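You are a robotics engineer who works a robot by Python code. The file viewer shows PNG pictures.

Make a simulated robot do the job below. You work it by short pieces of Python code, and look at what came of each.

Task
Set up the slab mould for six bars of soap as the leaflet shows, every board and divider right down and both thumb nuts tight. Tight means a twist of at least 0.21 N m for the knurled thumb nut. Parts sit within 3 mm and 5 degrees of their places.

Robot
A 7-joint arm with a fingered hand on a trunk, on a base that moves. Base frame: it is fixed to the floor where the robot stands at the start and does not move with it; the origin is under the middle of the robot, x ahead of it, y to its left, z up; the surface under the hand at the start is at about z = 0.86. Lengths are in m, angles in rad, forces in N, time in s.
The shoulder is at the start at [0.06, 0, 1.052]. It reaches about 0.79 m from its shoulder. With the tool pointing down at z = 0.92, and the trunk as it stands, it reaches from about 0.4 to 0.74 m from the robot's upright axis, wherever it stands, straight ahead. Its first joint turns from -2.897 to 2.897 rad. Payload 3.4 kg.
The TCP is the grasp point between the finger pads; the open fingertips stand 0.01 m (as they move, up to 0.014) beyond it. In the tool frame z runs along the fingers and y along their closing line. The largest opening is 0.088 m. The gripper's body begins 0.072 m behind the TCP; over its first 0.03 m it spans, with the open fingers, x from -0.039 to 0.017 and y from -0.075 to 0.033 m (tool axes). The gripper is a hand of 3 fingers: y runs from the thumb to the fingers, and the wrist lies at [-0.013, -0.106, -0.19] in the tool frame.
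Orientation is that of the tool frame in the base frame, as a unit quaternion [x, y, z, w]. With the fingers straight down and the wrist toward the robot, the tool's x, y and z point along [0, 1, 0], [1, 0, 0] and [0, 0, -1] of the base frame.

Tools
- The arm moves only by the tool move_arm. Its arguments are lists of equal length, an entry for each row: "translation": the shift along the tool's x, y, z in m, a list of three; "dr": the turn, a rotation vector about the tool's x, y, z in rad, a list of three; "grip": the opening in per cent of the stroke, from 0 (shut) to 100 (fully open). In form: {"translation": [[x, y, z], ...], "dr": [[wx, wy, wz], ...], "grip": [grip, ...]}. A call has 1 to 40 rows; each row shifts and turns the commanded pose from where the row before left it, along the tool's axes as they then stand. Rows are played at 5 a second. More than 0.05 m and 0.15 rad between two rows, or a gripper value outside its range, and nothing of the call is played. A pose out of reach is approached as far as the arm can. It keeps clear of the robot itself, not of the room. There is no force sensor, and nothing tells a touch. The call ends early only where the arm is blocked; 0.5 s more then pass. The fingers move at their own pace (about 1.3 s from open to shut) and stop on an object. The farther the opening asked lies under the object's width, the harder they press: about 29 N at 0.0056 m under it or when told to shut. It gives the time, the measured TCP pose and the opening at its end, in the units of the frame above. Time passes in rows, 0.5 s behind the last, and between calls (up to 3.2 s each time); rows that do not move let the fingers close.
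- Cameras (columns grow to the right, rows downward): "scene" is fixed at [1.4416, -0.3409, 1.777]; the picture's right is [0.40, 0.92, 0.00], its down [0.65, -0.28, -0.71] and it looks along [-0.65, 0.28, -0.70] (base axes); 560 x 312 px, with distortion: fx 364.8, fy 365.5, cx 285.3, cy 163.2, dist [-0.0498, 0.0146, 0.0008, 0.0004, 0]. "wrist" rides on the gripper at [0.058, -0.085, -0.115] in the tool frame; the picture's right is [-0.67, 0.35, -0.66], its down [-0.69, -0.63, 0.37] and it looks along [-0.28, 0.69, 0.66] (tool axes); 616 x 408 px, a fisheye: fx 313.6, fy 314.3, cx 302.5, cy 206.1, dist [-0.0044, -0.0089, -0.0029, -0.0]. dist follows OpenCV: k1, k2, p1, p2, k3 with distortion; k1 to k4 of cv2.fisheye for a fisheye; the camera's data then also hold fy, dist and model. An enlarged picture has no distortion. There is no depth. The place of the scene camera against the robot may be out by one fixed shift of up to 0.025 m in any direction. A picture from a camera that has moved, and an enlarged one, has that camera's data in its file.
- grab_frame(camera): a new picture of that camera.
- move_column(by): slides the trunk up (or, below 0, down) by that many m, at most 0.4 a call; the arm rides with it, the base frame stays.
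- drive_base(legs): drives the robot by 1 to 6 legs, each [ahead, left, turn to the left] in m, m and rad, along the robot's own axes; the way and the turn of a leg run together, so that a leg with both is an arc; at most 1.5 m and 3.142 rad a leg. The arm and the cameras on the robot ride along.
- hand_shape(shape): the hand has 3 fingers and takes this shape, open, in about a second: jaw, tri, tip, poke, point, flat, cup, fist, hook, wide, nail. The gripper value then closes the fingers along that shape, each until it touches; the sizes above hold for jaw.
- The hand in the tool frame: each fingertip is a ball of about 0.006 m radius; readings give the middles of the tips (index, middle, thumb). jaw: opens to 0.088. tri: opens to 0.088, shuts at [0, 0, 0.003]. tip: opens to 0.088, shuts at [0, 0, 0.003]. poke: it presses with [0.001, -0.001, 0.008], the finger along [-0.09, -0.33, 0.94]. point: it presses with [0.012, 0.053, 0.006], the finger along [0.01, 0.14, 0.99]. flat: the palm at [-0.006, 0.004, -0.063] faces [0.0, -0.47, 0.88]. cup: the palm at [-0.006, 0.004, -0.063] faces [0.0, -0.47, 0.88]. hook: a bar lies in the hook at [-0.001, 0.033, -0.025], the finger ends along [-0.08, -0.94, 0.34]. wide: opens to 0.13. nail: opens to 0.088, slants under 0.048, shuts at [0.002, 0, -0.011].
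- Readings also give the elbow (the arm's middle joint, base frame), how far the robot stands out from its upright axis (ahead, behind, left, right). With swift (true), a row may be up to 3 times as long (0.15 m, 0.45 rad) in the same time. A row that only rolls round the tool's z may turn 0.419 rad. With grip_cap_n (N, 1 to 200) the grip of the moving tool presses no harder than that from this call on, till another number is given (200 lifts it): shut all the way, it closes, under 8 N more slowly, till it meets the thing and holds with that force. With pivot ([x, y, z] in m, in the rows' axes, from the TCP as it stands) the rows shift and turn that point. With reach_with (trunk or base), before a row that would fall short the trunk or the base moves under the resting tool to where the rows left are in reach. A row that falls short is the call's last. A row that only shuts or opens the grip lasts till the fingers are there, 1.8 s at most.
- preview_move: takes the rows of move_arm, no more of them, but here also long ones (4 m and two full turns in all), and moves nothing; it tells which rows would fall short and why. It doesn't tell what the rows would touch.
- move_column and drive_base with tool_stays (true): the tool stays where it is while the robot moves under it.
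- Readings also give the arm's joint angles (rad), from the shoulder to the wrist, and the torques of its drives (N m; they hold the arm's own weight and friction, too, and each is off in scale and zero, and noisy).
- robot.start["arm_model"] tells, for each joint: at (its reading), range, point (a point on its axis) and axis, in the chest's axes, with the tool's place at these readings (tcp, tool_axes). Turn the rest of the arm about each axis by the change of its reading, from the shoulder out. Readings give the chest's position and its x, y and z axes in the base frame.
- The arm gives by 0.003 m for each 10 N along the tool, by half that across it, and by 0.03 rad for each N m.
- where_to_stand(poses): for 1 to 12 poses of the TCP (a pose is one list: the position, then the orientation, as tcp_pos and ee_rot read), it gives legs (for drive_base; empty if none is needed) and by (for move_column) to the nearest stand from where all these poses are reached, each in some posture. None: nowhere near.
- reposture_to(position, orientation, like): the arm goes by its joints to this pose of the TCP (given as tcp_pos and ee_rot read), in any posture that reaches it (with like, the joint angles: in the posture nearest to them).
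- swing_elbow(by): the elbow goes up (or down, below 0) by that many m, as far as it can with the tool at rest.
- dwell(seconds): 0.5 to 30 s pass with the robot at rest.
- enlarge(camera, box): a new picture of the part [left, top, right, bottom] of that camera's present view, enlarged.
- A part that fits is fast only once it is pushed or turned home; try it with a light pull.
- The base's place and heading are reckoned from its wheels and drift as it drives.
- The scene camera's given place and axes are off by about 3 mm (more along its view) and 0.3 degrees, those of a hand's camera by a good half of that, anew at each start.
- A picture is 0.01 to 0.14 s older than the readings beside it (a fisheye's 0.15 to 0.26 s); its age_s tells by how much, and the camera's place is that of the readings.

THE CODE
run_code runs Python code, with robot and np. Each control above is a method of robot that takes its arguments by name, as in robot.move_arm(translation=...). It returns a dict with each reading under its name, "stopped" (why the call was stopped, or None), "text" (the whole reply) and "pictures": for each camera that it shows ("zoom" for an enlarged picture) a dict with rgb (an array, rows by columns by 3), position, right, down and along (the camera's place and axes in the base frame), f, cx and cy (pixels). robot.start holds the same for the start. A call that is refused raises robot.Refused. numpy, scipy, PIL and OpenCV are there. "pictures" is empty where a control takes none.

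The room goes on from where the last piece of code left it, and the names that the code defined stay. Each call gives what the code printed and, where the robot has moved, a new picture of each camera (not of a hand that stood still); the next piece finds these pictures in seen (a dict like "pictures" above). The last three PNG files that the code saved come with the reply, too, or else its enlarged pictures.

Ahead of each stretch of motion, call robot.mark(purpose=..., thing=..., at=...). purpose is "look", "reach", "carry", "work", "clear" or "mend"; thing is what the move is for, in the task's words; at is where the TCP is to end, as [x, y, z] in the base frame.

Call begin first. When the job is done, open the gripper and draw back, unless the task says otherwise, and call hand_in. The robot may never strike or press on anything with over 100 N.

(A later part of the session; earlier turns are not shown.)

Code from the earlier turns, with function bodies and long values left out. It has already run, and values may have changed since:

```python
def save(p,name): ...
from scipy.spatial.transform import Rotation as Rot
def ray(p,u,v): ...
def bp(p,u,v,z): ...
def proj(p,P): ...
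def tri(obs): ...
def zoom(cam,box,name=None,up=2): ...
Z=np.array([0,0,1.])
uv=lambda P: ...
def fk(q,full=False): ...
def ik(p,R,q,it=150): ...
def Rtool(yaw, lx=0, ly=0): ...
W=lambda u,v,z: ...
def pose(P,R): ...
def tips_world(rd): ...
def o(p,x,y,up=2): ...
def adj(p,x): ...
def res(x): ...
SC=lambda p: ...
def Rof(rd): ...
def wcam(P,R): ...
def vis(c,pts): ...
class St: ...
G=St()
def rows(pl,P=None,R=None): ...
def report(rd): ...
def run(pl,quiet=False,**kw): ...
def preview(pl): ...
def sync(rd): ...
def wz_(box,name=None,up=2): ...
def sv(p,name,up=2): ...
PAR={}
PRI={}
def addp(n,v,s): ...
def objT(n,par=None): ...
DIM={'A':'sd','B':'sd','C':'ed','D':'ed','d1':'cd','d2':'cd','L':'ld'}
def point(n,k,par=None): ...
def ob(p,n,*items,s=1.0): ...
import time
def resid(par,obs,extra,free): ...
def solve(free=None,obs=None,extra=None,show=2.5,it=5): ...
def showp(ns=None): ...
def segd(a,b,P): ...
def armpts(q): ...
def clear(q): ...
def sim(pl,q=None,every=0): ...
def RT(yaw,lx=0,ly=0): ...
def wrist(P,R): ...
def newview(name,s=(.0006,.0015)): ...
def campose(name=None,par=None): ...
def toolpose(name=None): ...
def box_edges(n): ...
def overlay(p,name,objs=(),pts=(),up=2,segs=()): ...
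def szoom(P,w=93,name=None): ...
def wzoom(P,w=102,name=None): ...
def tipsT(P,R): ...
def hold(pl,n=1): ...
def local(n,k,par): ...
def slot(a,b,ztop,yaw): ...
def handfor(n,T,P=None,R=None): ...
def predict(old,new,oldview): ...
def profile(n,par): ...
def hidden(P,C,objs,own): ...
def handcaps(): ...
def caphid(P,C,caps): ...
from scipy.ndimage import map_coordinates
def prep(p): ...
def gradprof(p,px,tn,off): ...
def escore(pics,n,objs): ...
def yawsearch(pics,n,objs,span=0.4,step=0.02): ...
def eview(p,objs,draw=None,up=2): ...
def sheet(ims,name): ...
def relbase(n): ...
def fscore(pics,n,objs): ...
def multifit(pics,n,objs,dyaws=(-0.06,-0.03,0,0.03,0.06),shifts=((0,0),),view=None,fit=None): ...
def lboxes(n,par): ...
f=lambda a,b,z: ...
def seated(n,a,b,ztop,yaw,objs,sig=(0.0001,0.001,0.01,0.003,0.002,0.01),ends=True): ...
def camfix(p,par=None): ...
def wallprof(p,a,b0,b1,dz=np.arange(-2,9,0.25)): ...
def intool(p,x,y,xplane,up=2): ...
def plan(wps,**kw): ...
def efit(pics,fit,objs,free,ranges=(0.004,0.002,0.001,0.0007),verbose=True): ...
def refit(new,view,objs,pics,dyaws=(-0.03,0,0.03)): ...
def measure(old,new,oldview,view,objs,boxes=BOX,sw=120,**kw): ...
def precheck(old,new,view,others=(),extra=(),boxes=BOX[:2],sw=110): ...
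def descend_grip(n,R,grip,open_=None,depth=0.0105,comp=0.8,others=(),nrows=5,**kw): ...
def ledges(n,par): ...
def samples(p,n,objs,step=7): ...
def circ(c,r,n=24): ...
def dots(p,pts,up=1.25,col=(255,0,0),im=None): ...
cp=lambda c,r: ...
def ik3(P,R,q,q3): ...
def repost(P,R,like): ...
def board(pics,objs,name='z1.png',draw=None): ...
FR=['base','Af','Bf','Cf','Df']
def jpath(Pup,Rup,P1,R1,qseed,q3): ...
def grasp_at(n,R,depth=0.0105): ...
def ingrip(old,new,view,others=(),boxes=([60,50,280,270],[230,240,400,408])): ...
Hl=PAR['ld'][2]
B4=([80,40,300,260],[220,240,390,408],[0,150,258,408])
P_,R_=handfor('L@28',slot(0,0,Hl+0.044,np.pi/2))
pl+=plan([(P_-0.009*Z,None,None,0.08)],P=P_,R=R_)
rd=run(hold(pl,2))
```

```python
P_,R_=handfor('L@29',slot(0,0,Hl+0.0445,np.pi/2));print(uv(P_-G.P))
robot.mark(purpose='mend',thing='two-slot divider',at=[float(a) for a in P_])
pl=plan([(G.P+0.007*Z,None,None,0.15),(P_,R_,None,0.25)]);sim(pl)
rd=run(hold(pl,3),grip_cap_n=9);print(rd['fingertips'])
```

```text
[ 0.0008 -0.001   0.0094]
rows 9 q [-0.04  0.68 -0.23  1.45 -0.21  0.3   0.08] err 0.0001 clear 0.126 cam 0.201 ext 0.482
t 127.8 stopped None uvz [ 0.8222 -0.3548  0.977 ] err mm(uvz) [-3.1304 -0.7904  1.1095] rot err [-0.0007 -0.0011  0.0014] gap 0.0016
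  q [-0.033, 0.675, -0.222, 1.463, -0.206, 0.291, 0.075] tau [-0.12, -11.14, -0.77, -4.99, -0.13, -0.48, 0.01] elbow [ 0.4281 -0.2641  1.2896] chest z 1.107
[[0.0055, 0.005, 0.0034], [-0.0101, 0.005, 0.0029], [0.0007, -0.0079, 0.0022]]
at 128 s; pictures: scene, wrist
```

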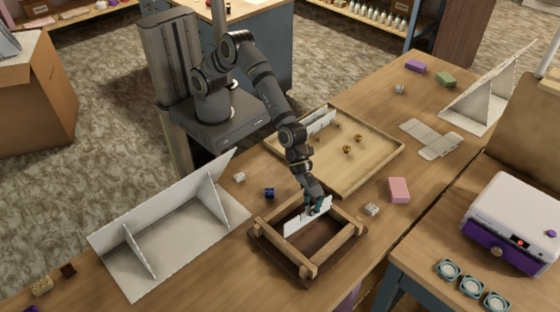

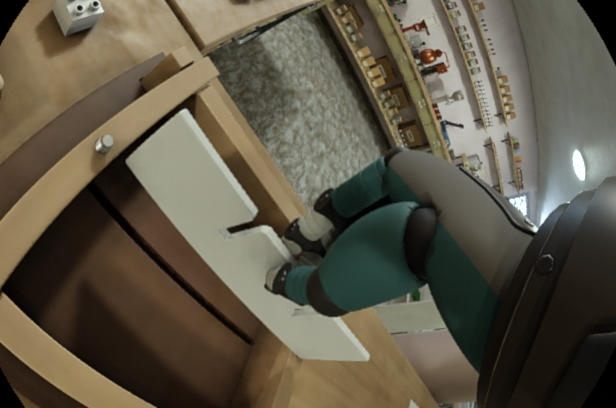

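```python
measure('L@29','L@30','v29','v30',FR,boxes=B4,dyaws=(-0.1,-0.05,0,0.05,0.1))
objs=['L@30']+FR;efit(G.pics,objs,objs,['L@30','v30']+FR[1:],ranges=(0.002,0.001,0.0007))
for n in ['L@30']+FR[1:]: relbase(n)
```

```text
scores [3.76, 3.75, 3.59, 3.54, 2.88]
   sc/L@30 n90 2.03 | sc/base n109 0.82 | sc/Af n100 0.65 | sc/Bf n76 0.64 | sc/Cf n94 0.65 | sc/Df n90 0.97 | v30/L@30 n121 0.91 | v30/base n77 0.15 | v30/Bf n112 0.79 | v30/Df n64 1.57 | v30/L@30 n97 0.63 | v30/base n37 0.31 | v30/Cf n51 1.23 | v30/L@30 n88 0.99 | v30/base n98 0.48 | v30/Af n126 0.49 | v30/Bf n23 0.71 | v30/Cf n51 0.87 | v30/Df n43 0.47
   sc/L@30 n85 1.37 | sc/base n109 0.82 | sc/Af n100 0.65 | sc/Bf n76 0.64 | sc/Cf n94 0.65 | sc/Df n90 0.97 | v30/L@30 n118 0.91 | v30/base n77 0.26 | v30/Bf n112 0.72 | v30/Df n71 1.06 | v30/L@30 n98 0.66 | v30/base n36 0.35 | v30/Cf n51 1.47 | v30/L@30 n87 0.97 | v30/base n98 0.52 | v30/Af n125 0.51 | v30/Bf n23 0.68 | v30/Cf n51 0.81 | v30/Df n50 1.49
v30 [-0.0003 -0.0012  0.0004  0.0043  0.0014  0.0018]
L@30 top [ -2.2   1.1 102.9] yaw 1.4878 roll -0.0166 pitch 0.0179 bottom ends [ 6.  88.  45.4] [ -8.7 -88.   48.5]
tool-cmd [-0.0011 -0.0021 -0.0006] [ 0.0033 -0.0031  0.0044]
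   sc/L@30 n78 2.12 | sc/base n111 0.82 | sc/Af n100 0.97 | sc/Bf n76 0.26 | sc/Cf n94 0.63 | sc/Df n88 0.35 | v30/L@30 n119 0.99 | v30/base n77 0.24 | v30/Bf n124 0.67 | v30/Df n71 0.43 | v30/L@30 n98 0.66 | v30/base n38 0.13 | v30/Cf n50 0.70 | v30/L@30 n87 0.85 | v30/base n98 0.47 | v30/Af n122 0.54 | v30/Bf n23 0.68 | v30/Cf n51 0.92 | v30/Df n48 1.32
L@30 top [ -2.2   1.8 103. ] yaw 1.4887 roll -0.0164 pitch 0.0198 bottom ends [ 5.9 88.5 45.3] [ -8.6 -87.4  48.7]
Af top [-94.1  -0.1  40. ] yaw 1.5686 roll 0.0000 pitch 0.0000 bottom ends [-93.8 122.4  -4. ] [ -94.3 -122.7   -4. ]
Bf top [93.3 -0.3 40. ] yaw 1.5691 roll 0.0000 pitch 0.0000 bottom ends [ 93.5 122.3  -4. ] [  93.1 -122.9   -4. ]
Cf top [ -1.  -98.2  40.2] yaw -0.0006 roll 0.0000 pitch 0.0000 bottom ends [117.1 -98.2   0.3] [-119.1  -98.1    0.3]
Df top [ 0.5 98.1 40.3] yaw -0.0002 roll 0.0000 pitch 0.0000 bottom ends [118.6  98.1   0.4] [-117.6   98.1    0.4]
at 128 s; pictures: z1.png
```

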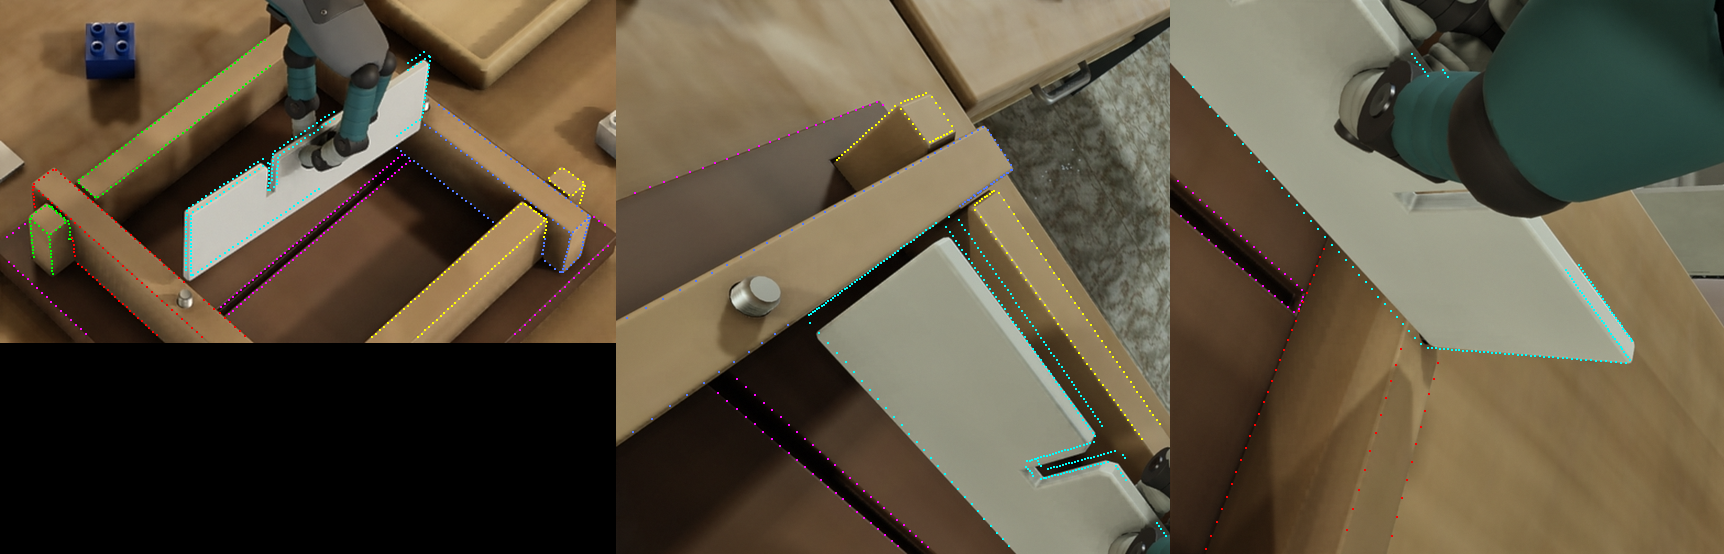

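```python
def multifit(pics,n,objs,dyaws=(-0.06,-0.03,0,0.03,0.06),view=None,fit=None,dp=(-0.05,0,0.05)):
    x0=PAR[n].copy();res_=[];sub=[p for p in pics][:3]
    for dy in dyaws:
        for d in dp:
            PAR[n]=x0.copy();PAR[n][3]+=dy;PAR[n][5]+=d
            efit(sub,[n],objs,[n],ranges=(0.007,0.004,0.002),verbose=False);res_.append((fscore(sub,n,objs),PAR[n].copy()))
    res_.sort(key=lambda a:-a[0]);print('scores',[round(float(a[0]),2) for a in res_[:5]]);PAR[n]=res_[0][1]
    efit(pics,fit or [n,'base'],objs,[n]+([view] if view else []),ranges=(0.0015,0.001),verbose=False)
t=time.time();refit('L@30','v30',FR,G.pics,dyaws=(-0.03,0.03));print(time.time()-t)
def inhand(n,view):
    Pt,Rt=toolpose(view);t,Ro=objT(n);return (Rt.T@(t-Pt)*1000).round(1),Rot.from_matrix(Rt.T@Ro@Rot.from_rotvec([np.pi,0,0]).as_matrix()).as_euler('yxz').round(3)
for n,v in (('L@g','v27'),('L@28','v28'),('L@29','v29'),('L@30','v30')): print(n,inhand(n,v))
```

```text
scores [3.92, 3.9, 3.62, 3.58, 3.57]
   sc/L@30 n108 0.53 | sc/base n111 0.82 | sc/Af n99 0.96 | sc/Bf n76 0.32 | sc/Cf n94 0.64 | sc/Df n88 0.32 | v30/L@30 n145 0.15 | v30/base n77 0.23 | v30/Bf n123 0.73 | v30/Df n80 0.45 | v30/L@30 n74 0.04 | v30/base n40 0.11 | v30/Cf n51 0.74 | v30/L@30 n92 0.31 | v30/base n98 0.42 | v30/Af n122 0.49 | v30/Bf n22 0.78 | v30/Cf n53 0.85 | v30/Df n48 1.55
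v30 [-0.0003  0.0001  0.0001  0.      0.0011  0.0006]
L@30 top [ -0.1  -0.8 102.6] yaw 1.4876 roll 0.0157 pitch 0.0499 bottom ends [ 6.1 84.4 42.3] [ -8.5 -91.4  51.1]
tool-cmd [-0.0009 -0.0013 -0.0006] [-0.0009 -0.0018  0.0032]
4.612232685089111
L@g (array([-4.3, -1.1, -8.4]), array([ 0.231,  0.003, -0.001]))
L@28 (array([-3.9, -1.3, -8.5]), array([0.204, 0.029, 0.063]))
L@29 (array([-3.4, -0.8, -8. ]), array([ 0.262,  0.048, -0.064]))
L@30 (array([ -4.6,  -0.1, -10.4]), array([0.213, 0.089, 0.012]))
at 128 s; pictures: z1.png
```

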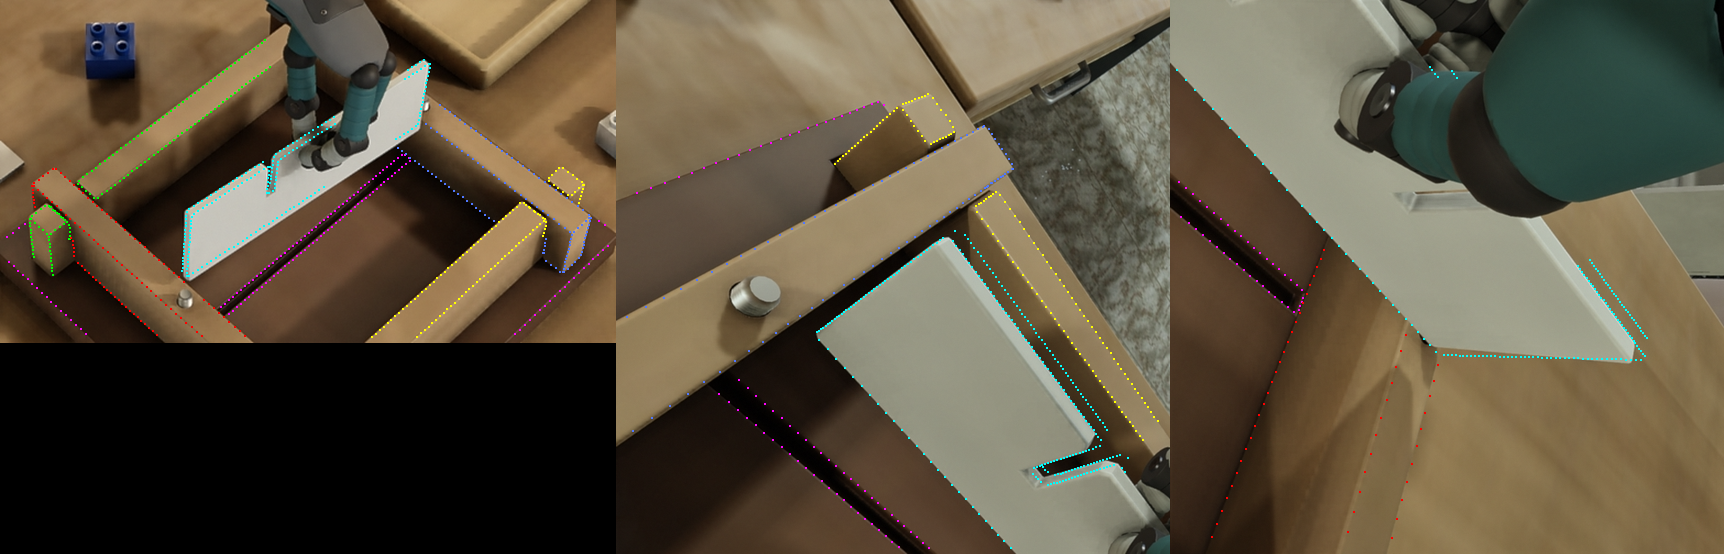

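```python
def inside(p,c,n,px):
    d=np.stack([(px[:,0]-c['cx'])/c['f'],(px[:,1]-c['cy'])/c['f'],np.ones(len(px))],1)@np.stack([c['right'],c['down'],c['along']]);t,R=objT(n);o_=(c['position']-t)@R;d=d@R;d=np.where(abs(d)<1e-9,1e-9,d);h=np.zeros(len(px),bool)
    for lo,hi in lboxes(n,PAR):
        t0=(lo-o_)/d;t1=(hi-o_)/d;h|=np.minimum(t0,t1).max(1)<np.maximum(t0,t1).min(1)
    return h
def wfit(pics,n,objs,ranges=(0.012,0.007,0.004,0.002,0.001)):
    for rg in ranges:
        M=[]
        for p in pics:
            I,S,px,tn,ppm=samples(p,n,objs,step=9)
            if len(I)==0: continue
            if 'wh' not in p: L=p['lab'];p['wh']=L[...,0]*0.5-2.5*np.abs(L[...,2]-130)-2*np.abs(L[...,1]-128)
            c=camfix(p);nr=np.stack([-tn[:,1],tn[:,0]],1);e=(0.0003*ppm)[:,None];a=inside(p,c,n,px+e*nr);b=inside(p,c,n,px-e*nr);ok=a!=b
            I,S,px,nr,ppm=I[ok],S[ok],px[ok],(nr*np.where(a,1,-1)[:,None])[ok],ppm[ok]
            if len(I)==0: continue
            u=np.linspace(-1,1,81);off=np.maximum(2.5,rg*ppm)[:,None]*u;q=px[:,None,:]+off[...,None]*nr[:,None,:];f=lambda q:map_coordinates(p['wh'],[q[...,1],q[...,0]],order=1,mode='nearest')
            g=f(q+1.2*nr[:,None,:])-f(q-1.2*nr[:,None,:]);sc=g*np.exp(-u**2*0.7);j=sc.argmax(1);ar=np.arange(len(j));ok=(g[ar,j]>10)&(j>0)&(j<80)
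            M.append((c,I[ok],S[ok],q[ar,j][ok],nr[ok],np.hypot(0.8,0.00022*ppm[ok])))
        E=ledges(n,PAR)
        def f(x):
            par={n:x};t,R=objT(n,par)
            return np.concatenate([((proj(c,t+(E[I,0]+S[:,None]*(E[I,1]-E[I,0]))@R.T)-m)*nr).sum(1)/sg for c,I,S,m,nr,sg in M if len(I)]+[(x-PRI[n][0])/PRI[n][1]])
        x=PAR[n].copy();k=len(x)
        for it in range(5):
            r=f(x);J=np.stack([(f(x+1e-6*np.eye(k)[i])-r)/1e-6 for i in range(k)],1);w=np.ones(len(r));s=max(1.0,1.2*np.median(abs(r[:-k])));w[:-k]=0.4/np.sqrt(1+(r[:-k]/s)**2)
            x=x+np.linalg.lstsq(J*w[:,None],-r*w,rcond=None)[0]
        PAR[n]=x
    r=f(x)[:-k];return len(r),float(np.median(abs(r))),float((abs(r)<1.5).mean())
def wrefit(new,view,objs,pics,dyaws=(-0.08,0,0.08),free=()):
    ob_=[new]+objs;PRI[view]=(np.zeros(6),np.array([.0012]*3+[.003]*3));wp=[p for p in pics if p.get('view')]
    efit(wp,objs,ob_,[view],ranges=(0.004,0.0025,0.0015),verbose=False)
    x0=PAR[new].copy();res_=[]
    for dy in dyaws:
        PAR[new]=x0.copy();PAR[new][3]+=dy;s=wfit(pics,new,ob_);res_.append((s[0]*s[2],s,PAR[new].copy()))
    res_.sort(key=lambda a:-a[0]);print([r_[1] for r_ in res_]);PAR[new]=res_[0][2]
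    efit(pics,objs,ob_,[view]+list(free),ranges=(0.0015,0.001,0.0007),verbose=False);print(wfit(pics,new,ob_,ranges=(0.002,0.001)),view,PAR[view]);relbase(new)
    x=PAR[new].copy();wfit(wp,new,ob_,ranges=(0.002,0.001));print('wrist only:',end=' ');relbase(new);PAR[new]=x
    board(pics,ob_);G.pics=pics;Pt,Rt=toolpose();print('tool-cmd',uv(Pt-G.P),uv(Rot.from_matrix(Rt@G.R.T).as_rotvec()),'inhand',inhand(new,view))
def wmeasure(old,new,oldview,view,objs,boxes=B4,sw=110,**kw):
    newview(view);predict(old,new,oldview)
    pics=[szoom(point(new,(0,0,-0.6)),sw)]+[wz_(b) for b in boxes];wrefit(new,view,objs,pics,**kw)
wrefit('L@30','v30',FR,G.pics)
```

```text
[(315, 0.17254547761697644, 0.9936507936507937), (315, 0.17585241707415314, 0.9936507936507937), (315, 0.1751094220796959, 0.9936507936507937)]
(315, 0.1658137490957191, 0.9936507936507937) v30 [-0.0004  0.0001  0.0001  0.0002  0.0009  0.0006]
L@30 top [-1.2 -0.8 99.9] yaw 1.4874 roll -0.0345 pitch 0.0496 bottom ends [ 7.8 84.1 39.7] [ -6.9 -91.6  48.4]
wrist only: L@30 top [ -1.3  -0.8 100. ] yaw 1.4883 roll -0.0338 pitch 0.0487 bottom ends [ 7.6 84.2 39.8] [ -6.9 -91.6  48.4]
tool-cmd [-0.0009 -0.0014 -0.0006] [-0.0008 -0.002   0.0033] inhand (array([-4. , -1.4, -7.9]), array([0.212, 0.04 , 0.022]))
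at 128 s; pictures: z1.png
```

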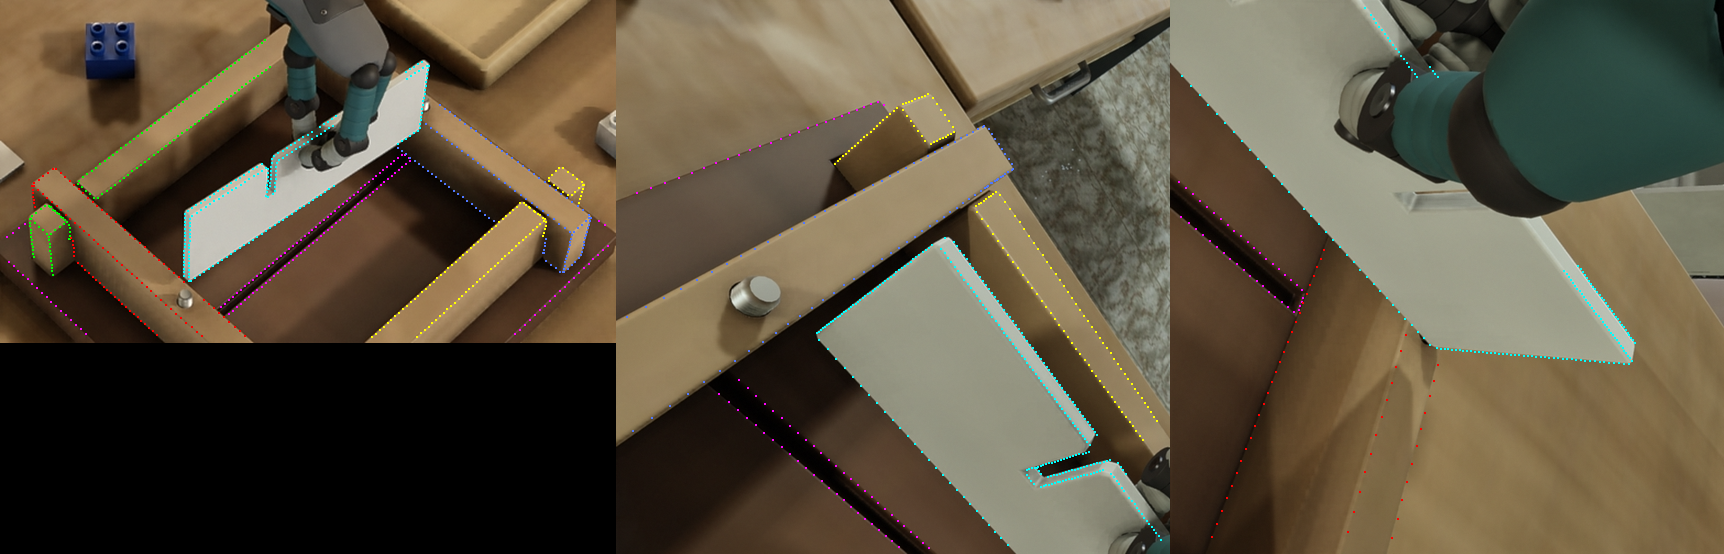

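```python
def slotb(n,a,b,zb,yaw,pitch=0,roll=0):
    H=PAR[DIM[n.split('@')[0]]][2];t,R=slot(a,b,zb,yaw);R=R@Rot.from_rotvec([roll,pitch,0]).as_matrix();return t+R@np.array([0,0,H]),R
w=[handfor('L@30',slotb('L',0,b,z,np.pi/2,p)) for b,z,p in ((-0.002,0.0425,0.04),(-0.0005,0.039,0.035),(0.0002,0.034,0.025),(0,0.008,0.0))]
robot.mark(purpose='carry',thing='two-slot divider',at=[float(a) for a in w[-1][0]-0.012*Z])
pl=plan([(w[0][0],w[0][1],None,0.2),(w[1][0],w[1][1],None,0.05),(w[2][0],w[2][1],None,0.06)]);sim(pl)
rd=run(hold(pl,1))
```

```text
rows 10 q [ 0.1   0.7  -0.07  1.43 -0.17  0.32 -0.08] err 0.0000 clear 0.135 cam 0.210 ext 0.478
t 130.2 stopped None uvz [ 0.8261 -0.3506  0.9669] err mm(uvz) [0.0596 0.575  0.9842] rot err [-0.0019  0.0004 -0.0023] gap 0.0013
  q [0.094, 0.698, -0.073, 1.426, -0.171, 0.316, -0.072] tau [-0.33, -12.23, -0.01, -4.64, -0.05, -0.55, 0.04] elbow [ 0.4345 -0.2867  1.2823] chest z 1.107
at 130 s; pictures: scene, wrist
```

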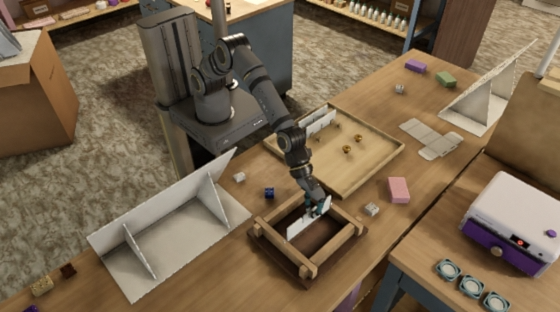

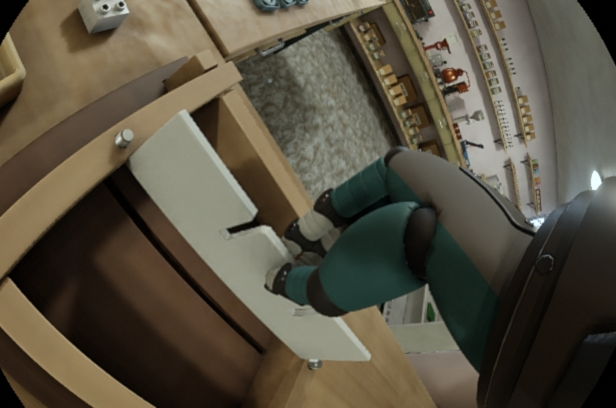

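```python
wmeasure('L@30','L@31','v30','v31',FR)
```

```text
[(304, 0.22929488732889036, 0.9111842105263158), (304, 0.22900215416267589, 0.9111842105263158), (304, 0.22435029404956935, 0.9111842105263158)]
(304, 0.2244768745036786, 0.9111842105263158) v31 [ 0.0007 -0.0005  0.      0.0002  0.0009  0.002 ]
L@31 top [ 0.9  2.4 90.3] yaw 1.5651 roll 0.0028 pitch 0.0350 bottom ends [ 1.2 88.6 31.3] [  0.2 -87.8  37.5]
wrist only: L@31 top [ 0.6  2.4 90.7] yaw 1.5666 roll 0.0011 pitch 0.0333 bottom ends [ 0.9 88.7 31.8] [  0.1 -87.7  37.7]
tool-cmd [-0.0002 -0.0006  0.    ] [-0.0009 -0.0026 -0.0024] inhand (array([-3.9, -1.1, -7.6]), array([0.203, 0.043, 0.022]))
at 130 s; pictures: z1.png
```

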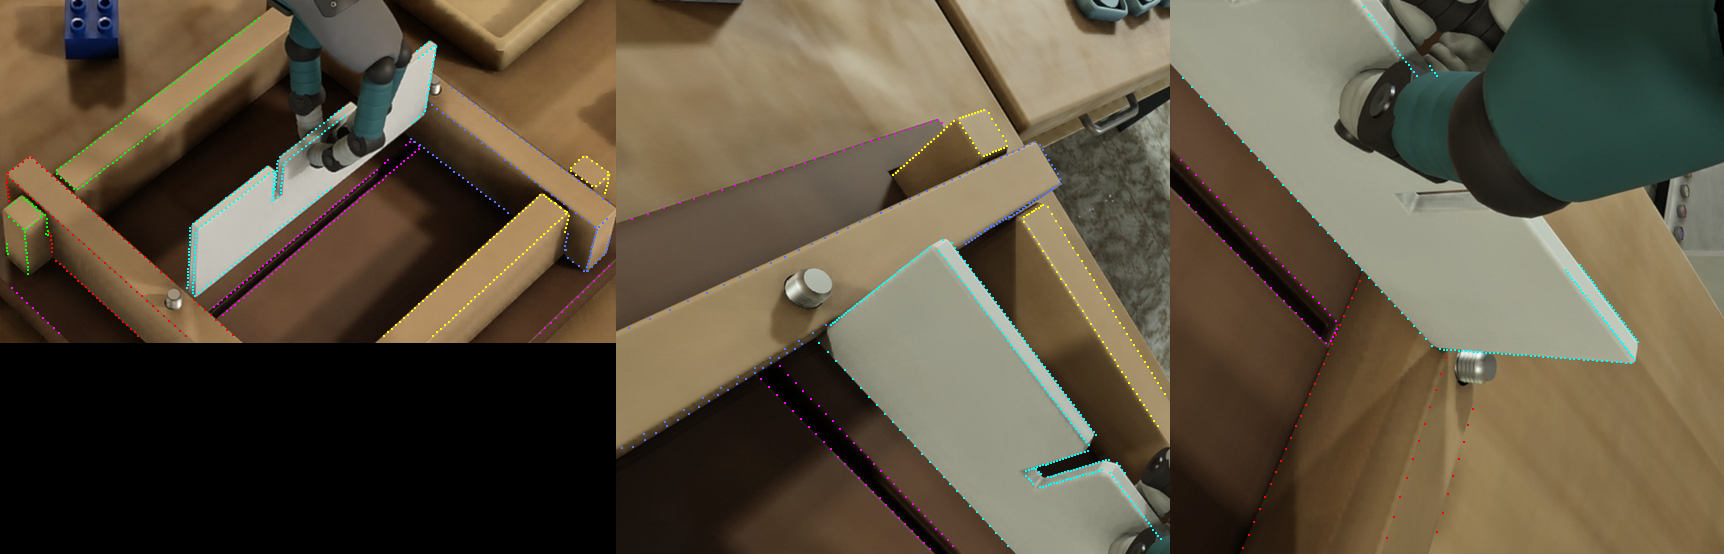

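```python
w=[handfor('L@31',slotb('L',0,0,z,np.pi/2,p)) for z,p in ((0.028,0.012),(0.016,0),(0.003,0.0))]
pl=plan([(w[0][0],w[0][1],None,0.09),(w[1][0],w[1][1],None,0.12),(w[2][0],w[2][1],None,0.12)]);sim(pl)
rd=run(hold(pl,2))
```

```text
rows 10 q [ 0.15  0.76 -0.02  1.44 -0.15  0.24 -0.11] err 0.0001 clear 0.118 cam 0.209 ext 0.478
t 132.7 stopped None uvz [ 0.8244 -0.3519  0.9347] err mm(uvz) [-0.8006  1.2833  0.0182] rot err [-0.0024 -0.0062 -0.0003] gap 0.0014
  q [0.152, 0.752, -0.023, 1.443, -0.148, 0.239, -0.11] tau [-0.28, -12.71, 0.06, -4.45, -0.06, -0.49, 0.06] elbow [ 0.4419 -0.2914  1.2737] chest z 1.107
at 133 s; pictures: scene, wrist
```

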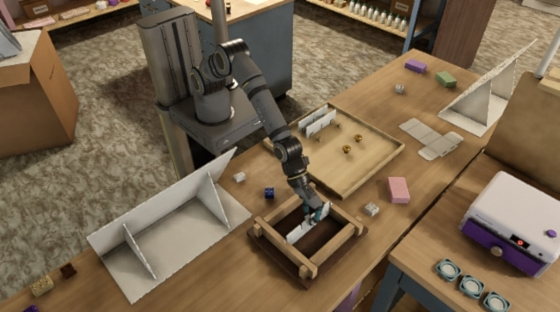

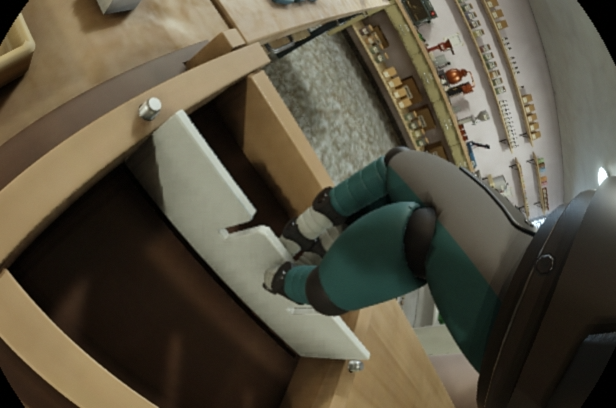

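```python
wmeasure('L@31','L@32','v31','v32',FR,dyaws=(0,))
```

```text
[(262, 0.20345857435898143, 0.9465648854961832)]
(262, 0.20610692577794407, 0.950381679389313) v32 [-0.0008 -0.0003  0.     -0.0007  0.0007  0.0003]
L@32 top [ 0.   0.6 58.8] yaw 1.5836 roll -0.0265 pitch -0.0003 bottom ends [ 0.4 88.9  2.9] [  2.6 -87.6   2.8]
wrist only: L@32 top [-0.   0.6 58.8] yaw 1.5850 roll -0.0254 pitch -0.0018 bottom ends [ 0.2 89.   3. ] [  2.7 -87.6   2.7]
tool-cmd [ 0.0005 -0.0006 -0.0003] [-0.0032 -0.0043 -0.0004] inhand (array([-3.4, -1.8, -7.8]), array([0.206, 0.017, 0.016]))
at 133 s; pictures: z1.png
```

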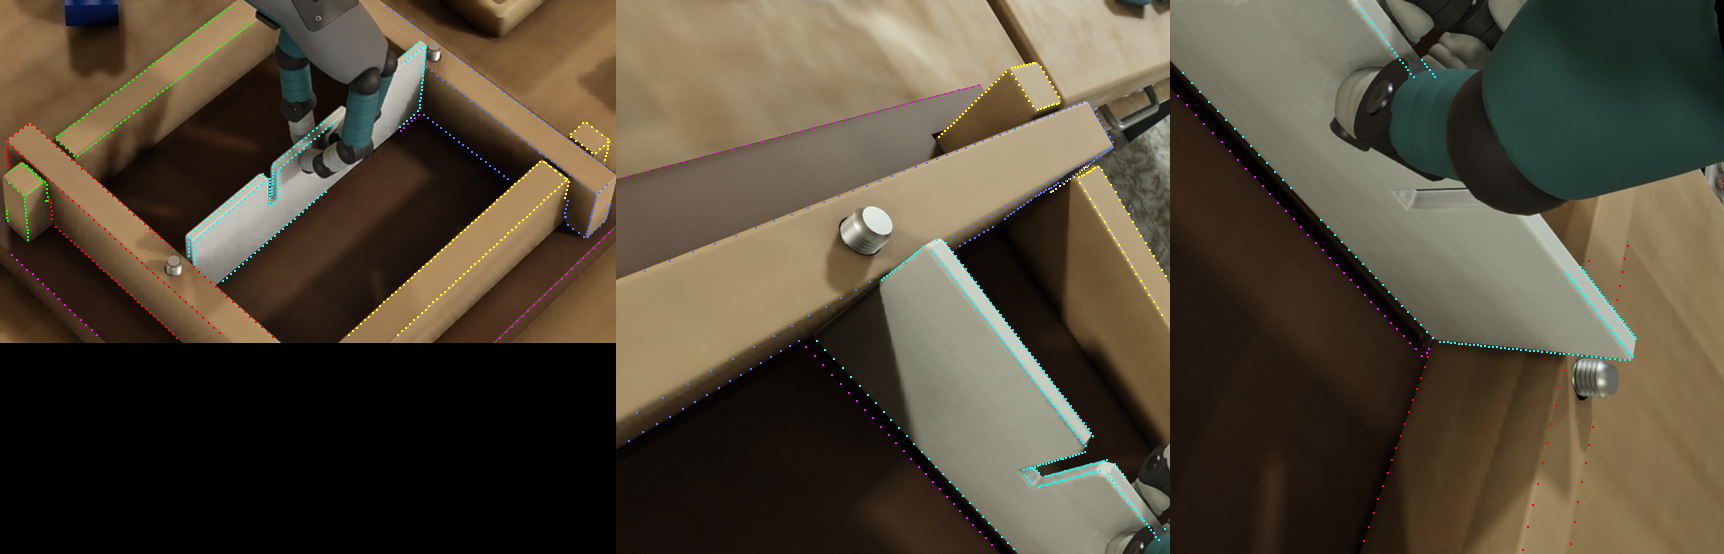

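```python
P_,R_=handfor('L@32',slotb('L',0,-0.0002,0.002,np.pi/2))
pl=hold(plan([(P_,R_,None,0.1)],nmin=3),1)
pl+=plan([(P_-0.0065*Z,None,None,0.05)],P=P_,R=R_);sim(pl)
rd=run(hold(pl,2));print(rd['fingertips'])
```

```text
rows 12 q [ 0.14  0.78 -0.04  1.41 -0.15  0.28 -0.09] err 0.0000 clear 0.118 cam 0.216 ext 0.481
t 135.6 stopped None uvz [ 0.8239 -0.3544  0.9283] err mm(uvz) [-1.131  -0.3598  0.9755] rot err [ 0.0009 -0.0026  0.0006] gap 0.0008
  q [0.141, 0.778, -0.031, 1.412, -0.147, 0.276, -0.098] tau [-0.16, -11.65, -0.05, -4.32, -0.1, -0.32, 0.05] elbow [ 0.4491 -0.2913  1.2692] chest z 1.107
[[0.0054, 0.0048, 0.003], [-0.0101, 0.005, 0.0029], [0.0014, -0.0078, 0.003]]
at 136 s; pictures: scene, wrist
```

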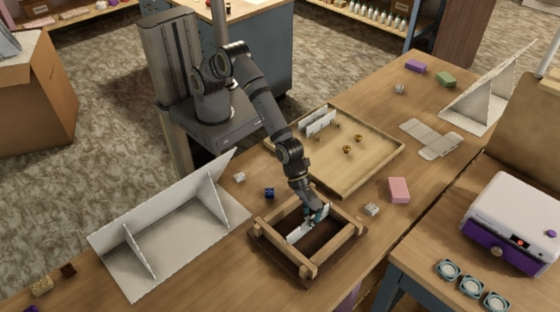

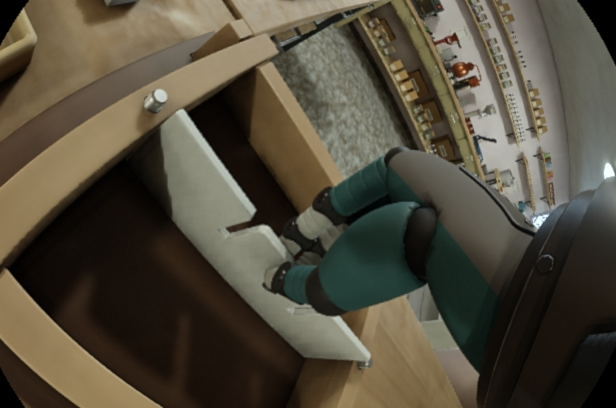

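```python
wmeasure('L@32','L@33','v32','v33',FR,dyaws=(0,))
```

```text
[(169, 0.1718869773121602, 0.9940828402366864)]
(169, 0.1656049432045731, 0.9881656804733728) v33 [ 0.0003 -0.0011 -0.0015 -0.0017 -0.0013 -0.0001]
L@33 top [-0.7  0.1 52.5] yaw 1.5639 roll -0.0100 pitch 0.0030 bottom ends [ 0.4 88.2 -3.7] [ -0.8 -88.4  -3.2]
wrist only: L@33 top [-0.7  0.  52.5] yaw 1.5645 roll -0.0077 pitch 0.0024 bottom ends [ 0.3 88.2 -3.7] [ -0.8 -88.4  -3.2]
tool-cmd [-0.0002 -0.0005  0.0004] [-0.0003 -0.0044  0.0006] inhand (array([-3.2, -1.9, -8.1]), array([0.199, 0.009, 0.026]))
at 136 s; pictures: z1.png
```

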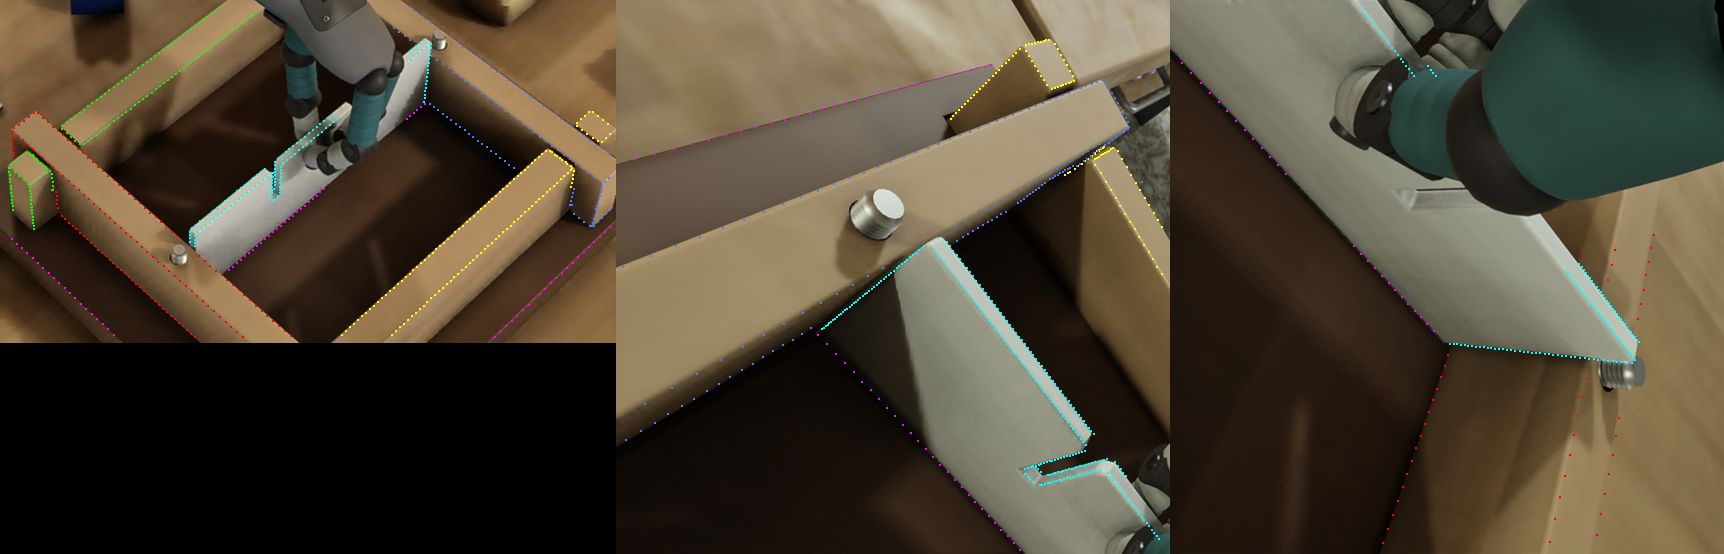

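```python
robot.mark(purpose='clear',thing='two-slot divider',at=[float(a) for a in G.P+0.06*Z])
rd=run([[G.P,G.R,g] for g in (5.5,9.5,15,23,23,23)]);print(rd['fingertips'])
G.filled.add('m')
addp('L@f',PAR['L@33'],[.003,.002,.001,.02,.2,.01]);s=szoom(point('L@f',(0,0,-0.5)),93);print(wfit([s],'L@f',['L@f']+FR));relbase('L@f');sheet([eview(s,['L@f']+FR,draw=['L@f'],up=1.5)],'z1.png')
```

```text
t 137.8 stopped None uvz [ 0.8239 -0.3546  0.928 ] err mm(uvz) [-1.109  -0.5823  0.6755] rot err [ 0.0009 -0.0026  0.0006] gap 0.0211
  q [0.143, 0.778, -0.031, 1.412, -0.147, 0.274, -0.098] tau [-0.26, -11.94, -0.08, -4.67, -0.1, -0.43, 0.04] elbow [ 0.4491 -0.2913  1.2692] chest z 1.107
[[0.0046, 0.0156, 0.0027], [-0.0088, 0.0156, 0.0037], [0.0001, -0.0165, 0.0026]]
(43, 0.1286702701958751, 0.9767441860465116)
L@f top [-0.3  0.2 52.6] yaw 1.5637 roll -0.0085 pitch 0.0012 bottom ends [ 0.8 88.4 -3.5] [ -0.5 -88.1  -3.3]
at 138 s; pictures: scene, wrist, z1.png
```

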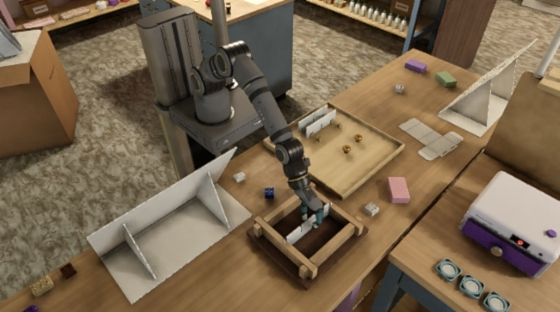

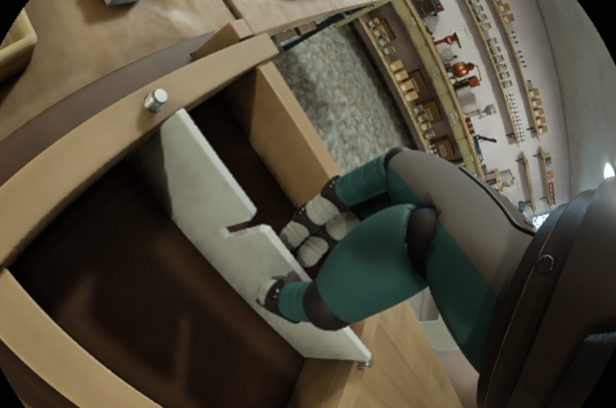

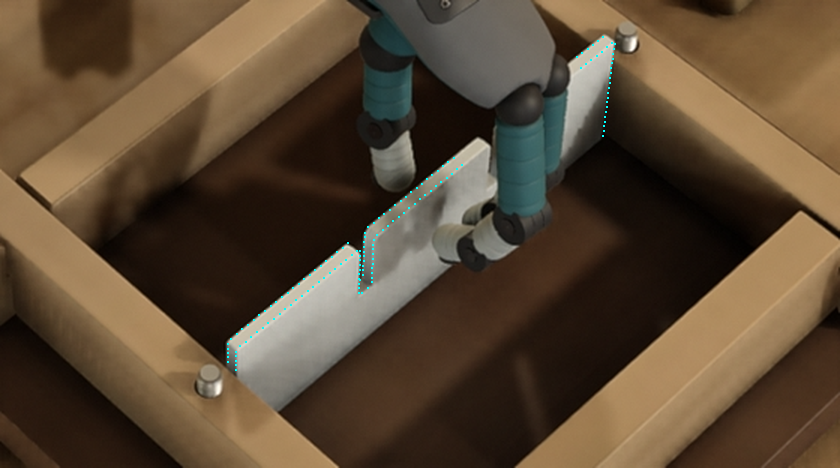

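```python
addp('Lf',np.r_[PAR['L@f'][:4],0,0],[0.001,0.0007,0.0005,0.005,0.05,0.002]);DIM['Lf']='ld'
LYD=0.14
Rd=RT(PAR['d2'][3]-np.pi/2,0,LYD);Pd=grasp_at('d2',Rd,0.007)
pl=plan([(G.P+0.025*Z,None,23,0.3),(G.P+0.055*Z,None,None,0.8),(Pd+0.06*Z,Rd,23),(Pd+0.028*Z,None,None,0.5)],wmax=0.135);q=sim(pl,every=4)
Px=point('base',('abs',0,-0.0305,0.061));Rx=RT(0.0134-np.pi/2,0,LYD)
q2=sim(plan([(Pd,None,None),(Pd+0.09*Z,None,None),(Px+0.06*Z,Rx,None),(Px,None,None)],P=Pd+0.03*Z,R=Rd),q,every=4)
print(robot.preview_move(**rows(pl))['text']);sheet([s['rgb'][:50,:50]],'z1.png')
```

```text
0 [ 0.14  0.78 -0.03  1.41 -0.15  0.28 -0.1 ] 0.0 [0.119 0.219]
4 [ 0.1   0.61 -0.04  1.51 -0.14  0.35 -0.06] 0.0 [0.145 0.209]
8 [-0.38  0.32 -0.29  1.97 -0.28  0.23  0.37] 0.0 [0.218 0.285]
12 [-1.17  0.17 -0.7   2.22 -0.72  0.28  1.19] 0.0001 [0.33  0.398]
16 [-1.56  0.19 -0.66  2.22 -0.9   0.43  1.77] 0.0 [0.353 0.516]
rows 20 q [-1.61  0.31 -0.67  2.22 -0.95  0.36  1.92] err 0.0001 clear 0.119 cam 0.207 ext 0.481
0 [-1.61  0.32 -0.67  2.23 -0.96  0.34  1.94] 0.0 [0.353 0.525]
4 [-1.54  0.09 -0.66  2.2  -0.85  0.57  1.73] 0.0 [0.353 0.508]
8 [-1.32  0.18 -0.83  2.13 -0.73  0.6   1.72] 0.0001 [0.318 0.393]
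12 [-0.86  0.51 -0.81  1.78 -0.34  0.68  1.54] 0.0 [0.229 0.295]
16 [-0.33  0.97 -0.72  1.03 -0.06  1.07  1.54] 0.0 [0.21  0.277]
rows 20 q [-0.26  1.14 -0.7   0.9  -0.02  1.06  1.61] err 0.0001 clear 0.192 cam 0.271 ext 0.544
every row is in reach
fingertips at the last pose, as now bent (base frame): [[0.479, 0.23, 0.943], [0.484, 0.218, 0.941], [0.451, 0.214, 0.942]]
at 138 s; pictures: scene, wrist, z1.png
```

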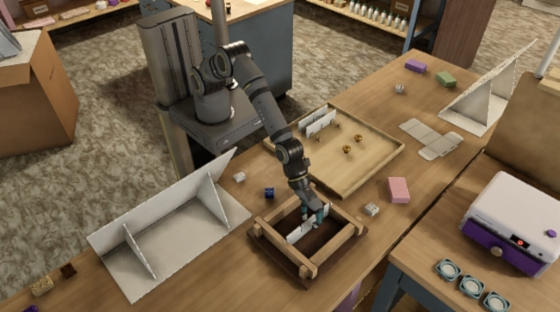

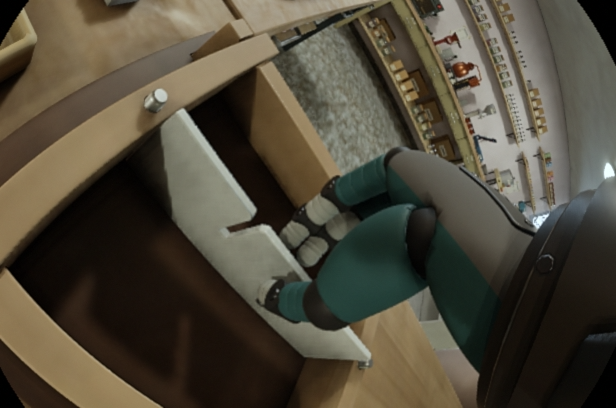

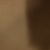

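```python
robot.mark(purpose='reach',thing='first cross divider',at=[float(a) for a in Pd])
rd=run(hold(pl))
```

```text
t 142.3 stopped None uvz [0.5129 0.0379 0.9439] err mm(uvz) [-1.5777 -0.8412  0.0377] rot err [-0.0058  0.0018 -0.0033] gap 0.0211
  q [-1.515, 0.279, -0.571, 2.225, -0.997, 0.387, 1.946] tau [-0.02, -6.47, -0.74, -3.96, -0.17, 0.07, 0.05] elbow [ 0.2631 -0.1699  1.3501] chest z 1.1067
at 142 s; pictures: scene, wrist
```

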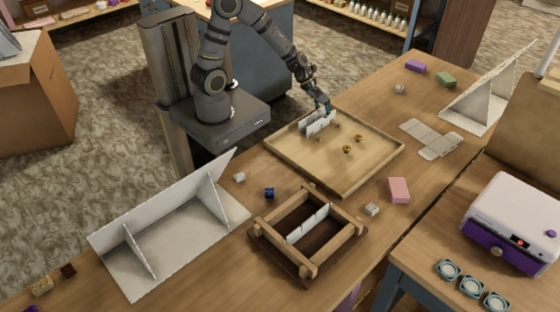

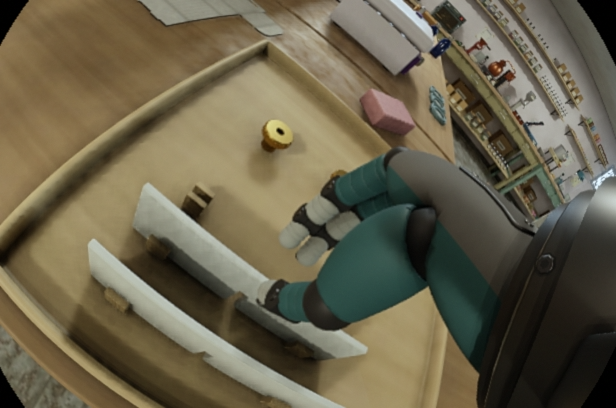

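```python
PRI['cd']=(PAR['cd'].copy(),np.array([0.0005,0.0001,0.0003]))
B5=([60,90,280,310],[240,240,420,408],[0,170,238,408])
precheck('d2','d2@34','v34',others=['d1'],extra=['cd','d1'],boxes=B5)
def checkL():
    addp('L@c',PAR['Lf'],[.001,.001,.0005,.02,.3,.005]);s=szoom(point('Lf',(0,0,-0.5)),93);print(wfit([s],'L@c',['L@c']+FR));relbase('L@c');return s
s=checkL()
```

```text
sc/d2@34 n106 0.34 | sc/d1 n75 0.34 | v34/d2@34 n161 0.48 | v34/d1 n97 0.43 | v34/d2@34 n134 0.40 | v34/d1 n107 0.30 | v34/d2@34 n91 0.45 | v34/d1 n136 0.46
d2@34 [0.5145 0.0377 0.9197 1.5847] moved [-0.      0.0002 -0.      0.0007] score 4.138952459052525
cd [0.0837 0.0023 0.0516] +- [0.0002 0.     0.0002]
d1 [0.4704 0.0371 0.9197 1.5848] +- [0.0003 0.0004 0.0003 0.0023]
v34 [-0.0003  0.0004  0.0003 -0.0007  0.0014 -0.001 ] +- [0.0005 0.0005 0.0005 0.002  0.0017 0.0022]
tool-cmd [-0.0006  0.0005  0.0003] [-0.0036  0.0003 -0.0015]
(62, 0.20836821696360092, 0.967741935483871)
L@c top [-0.4  0.2 52.6] yaw 1.5637 roll -0.0083 pitch -0.0005 bottom ends [ 0.7 88.6 -3.3] [ -0.5 -88.   -3.4]
at 142 s; pictures: z1.png
```

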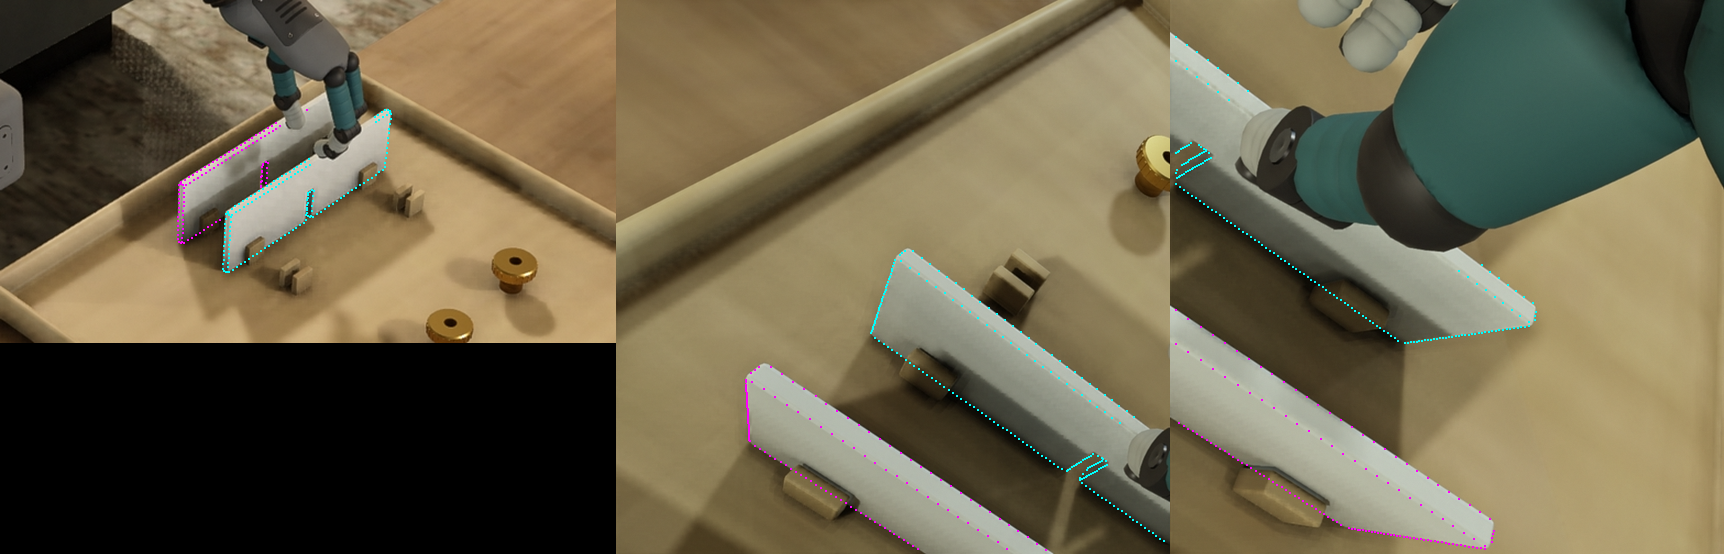

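```python
PAR['cd'][1]=0.00205;PAR['cd'][2]=0.052;PRI['cd']=(PAR['cd'].copy(),np.full(3,1e-4))
Rd=RT(PAR['d2@34'][3]-np.pi/2,0,LYD)
descend_grip('d2@34',Rd,1.5,depth=0.007,comp=0.6,others=['d1'],grip_cap_n=9)
```

```text
t 144.5 stopped None uvz [0.5137 0.0387 0.9172] err mm(uvz) [-1.0702  0.0351  1.5058] rot err [-0.0058  0.0018 -0.0049] gap 0.0211
  q [-1.555, 0.387, -0.618, 2.232, -1.089, 0.298, 2.1] tau [-0.43, -6.08, -1.22, -3.17, -0.26, 0.02, 0.11] elbow [ 0.2565 -0.1471  1.3375] chest z 1.1067
   sc/d2@34x n108 0.50
moved [-0.0001  0.0001  0.     -0.0024] 4.360553385950423
t 146.3 stopped None uvz [0.5137 0.0386 0.9173] err mm(uvz) [-1.1059 -0.0583  1.6058] rot err [-0.0057  0.0017 -0.0033] gap 0.0
  q [-1.557, 0.387, -0.618, 2.232, -1.089, 0.298, 2.1] tau [-0.4, -6.45, -1.32, -3.12, -0.23, -0.04, 0.08] elbow [ 0.2565 -0.1471  1.3375] chest z 1.1067
[[0.0051, 0.006, 0.0023], [-0.0096, 0.0059, 0.004], [-0.0003, -0.008, 0.003]]
at 146 s; pictures: scene, wrist, z1.png
```

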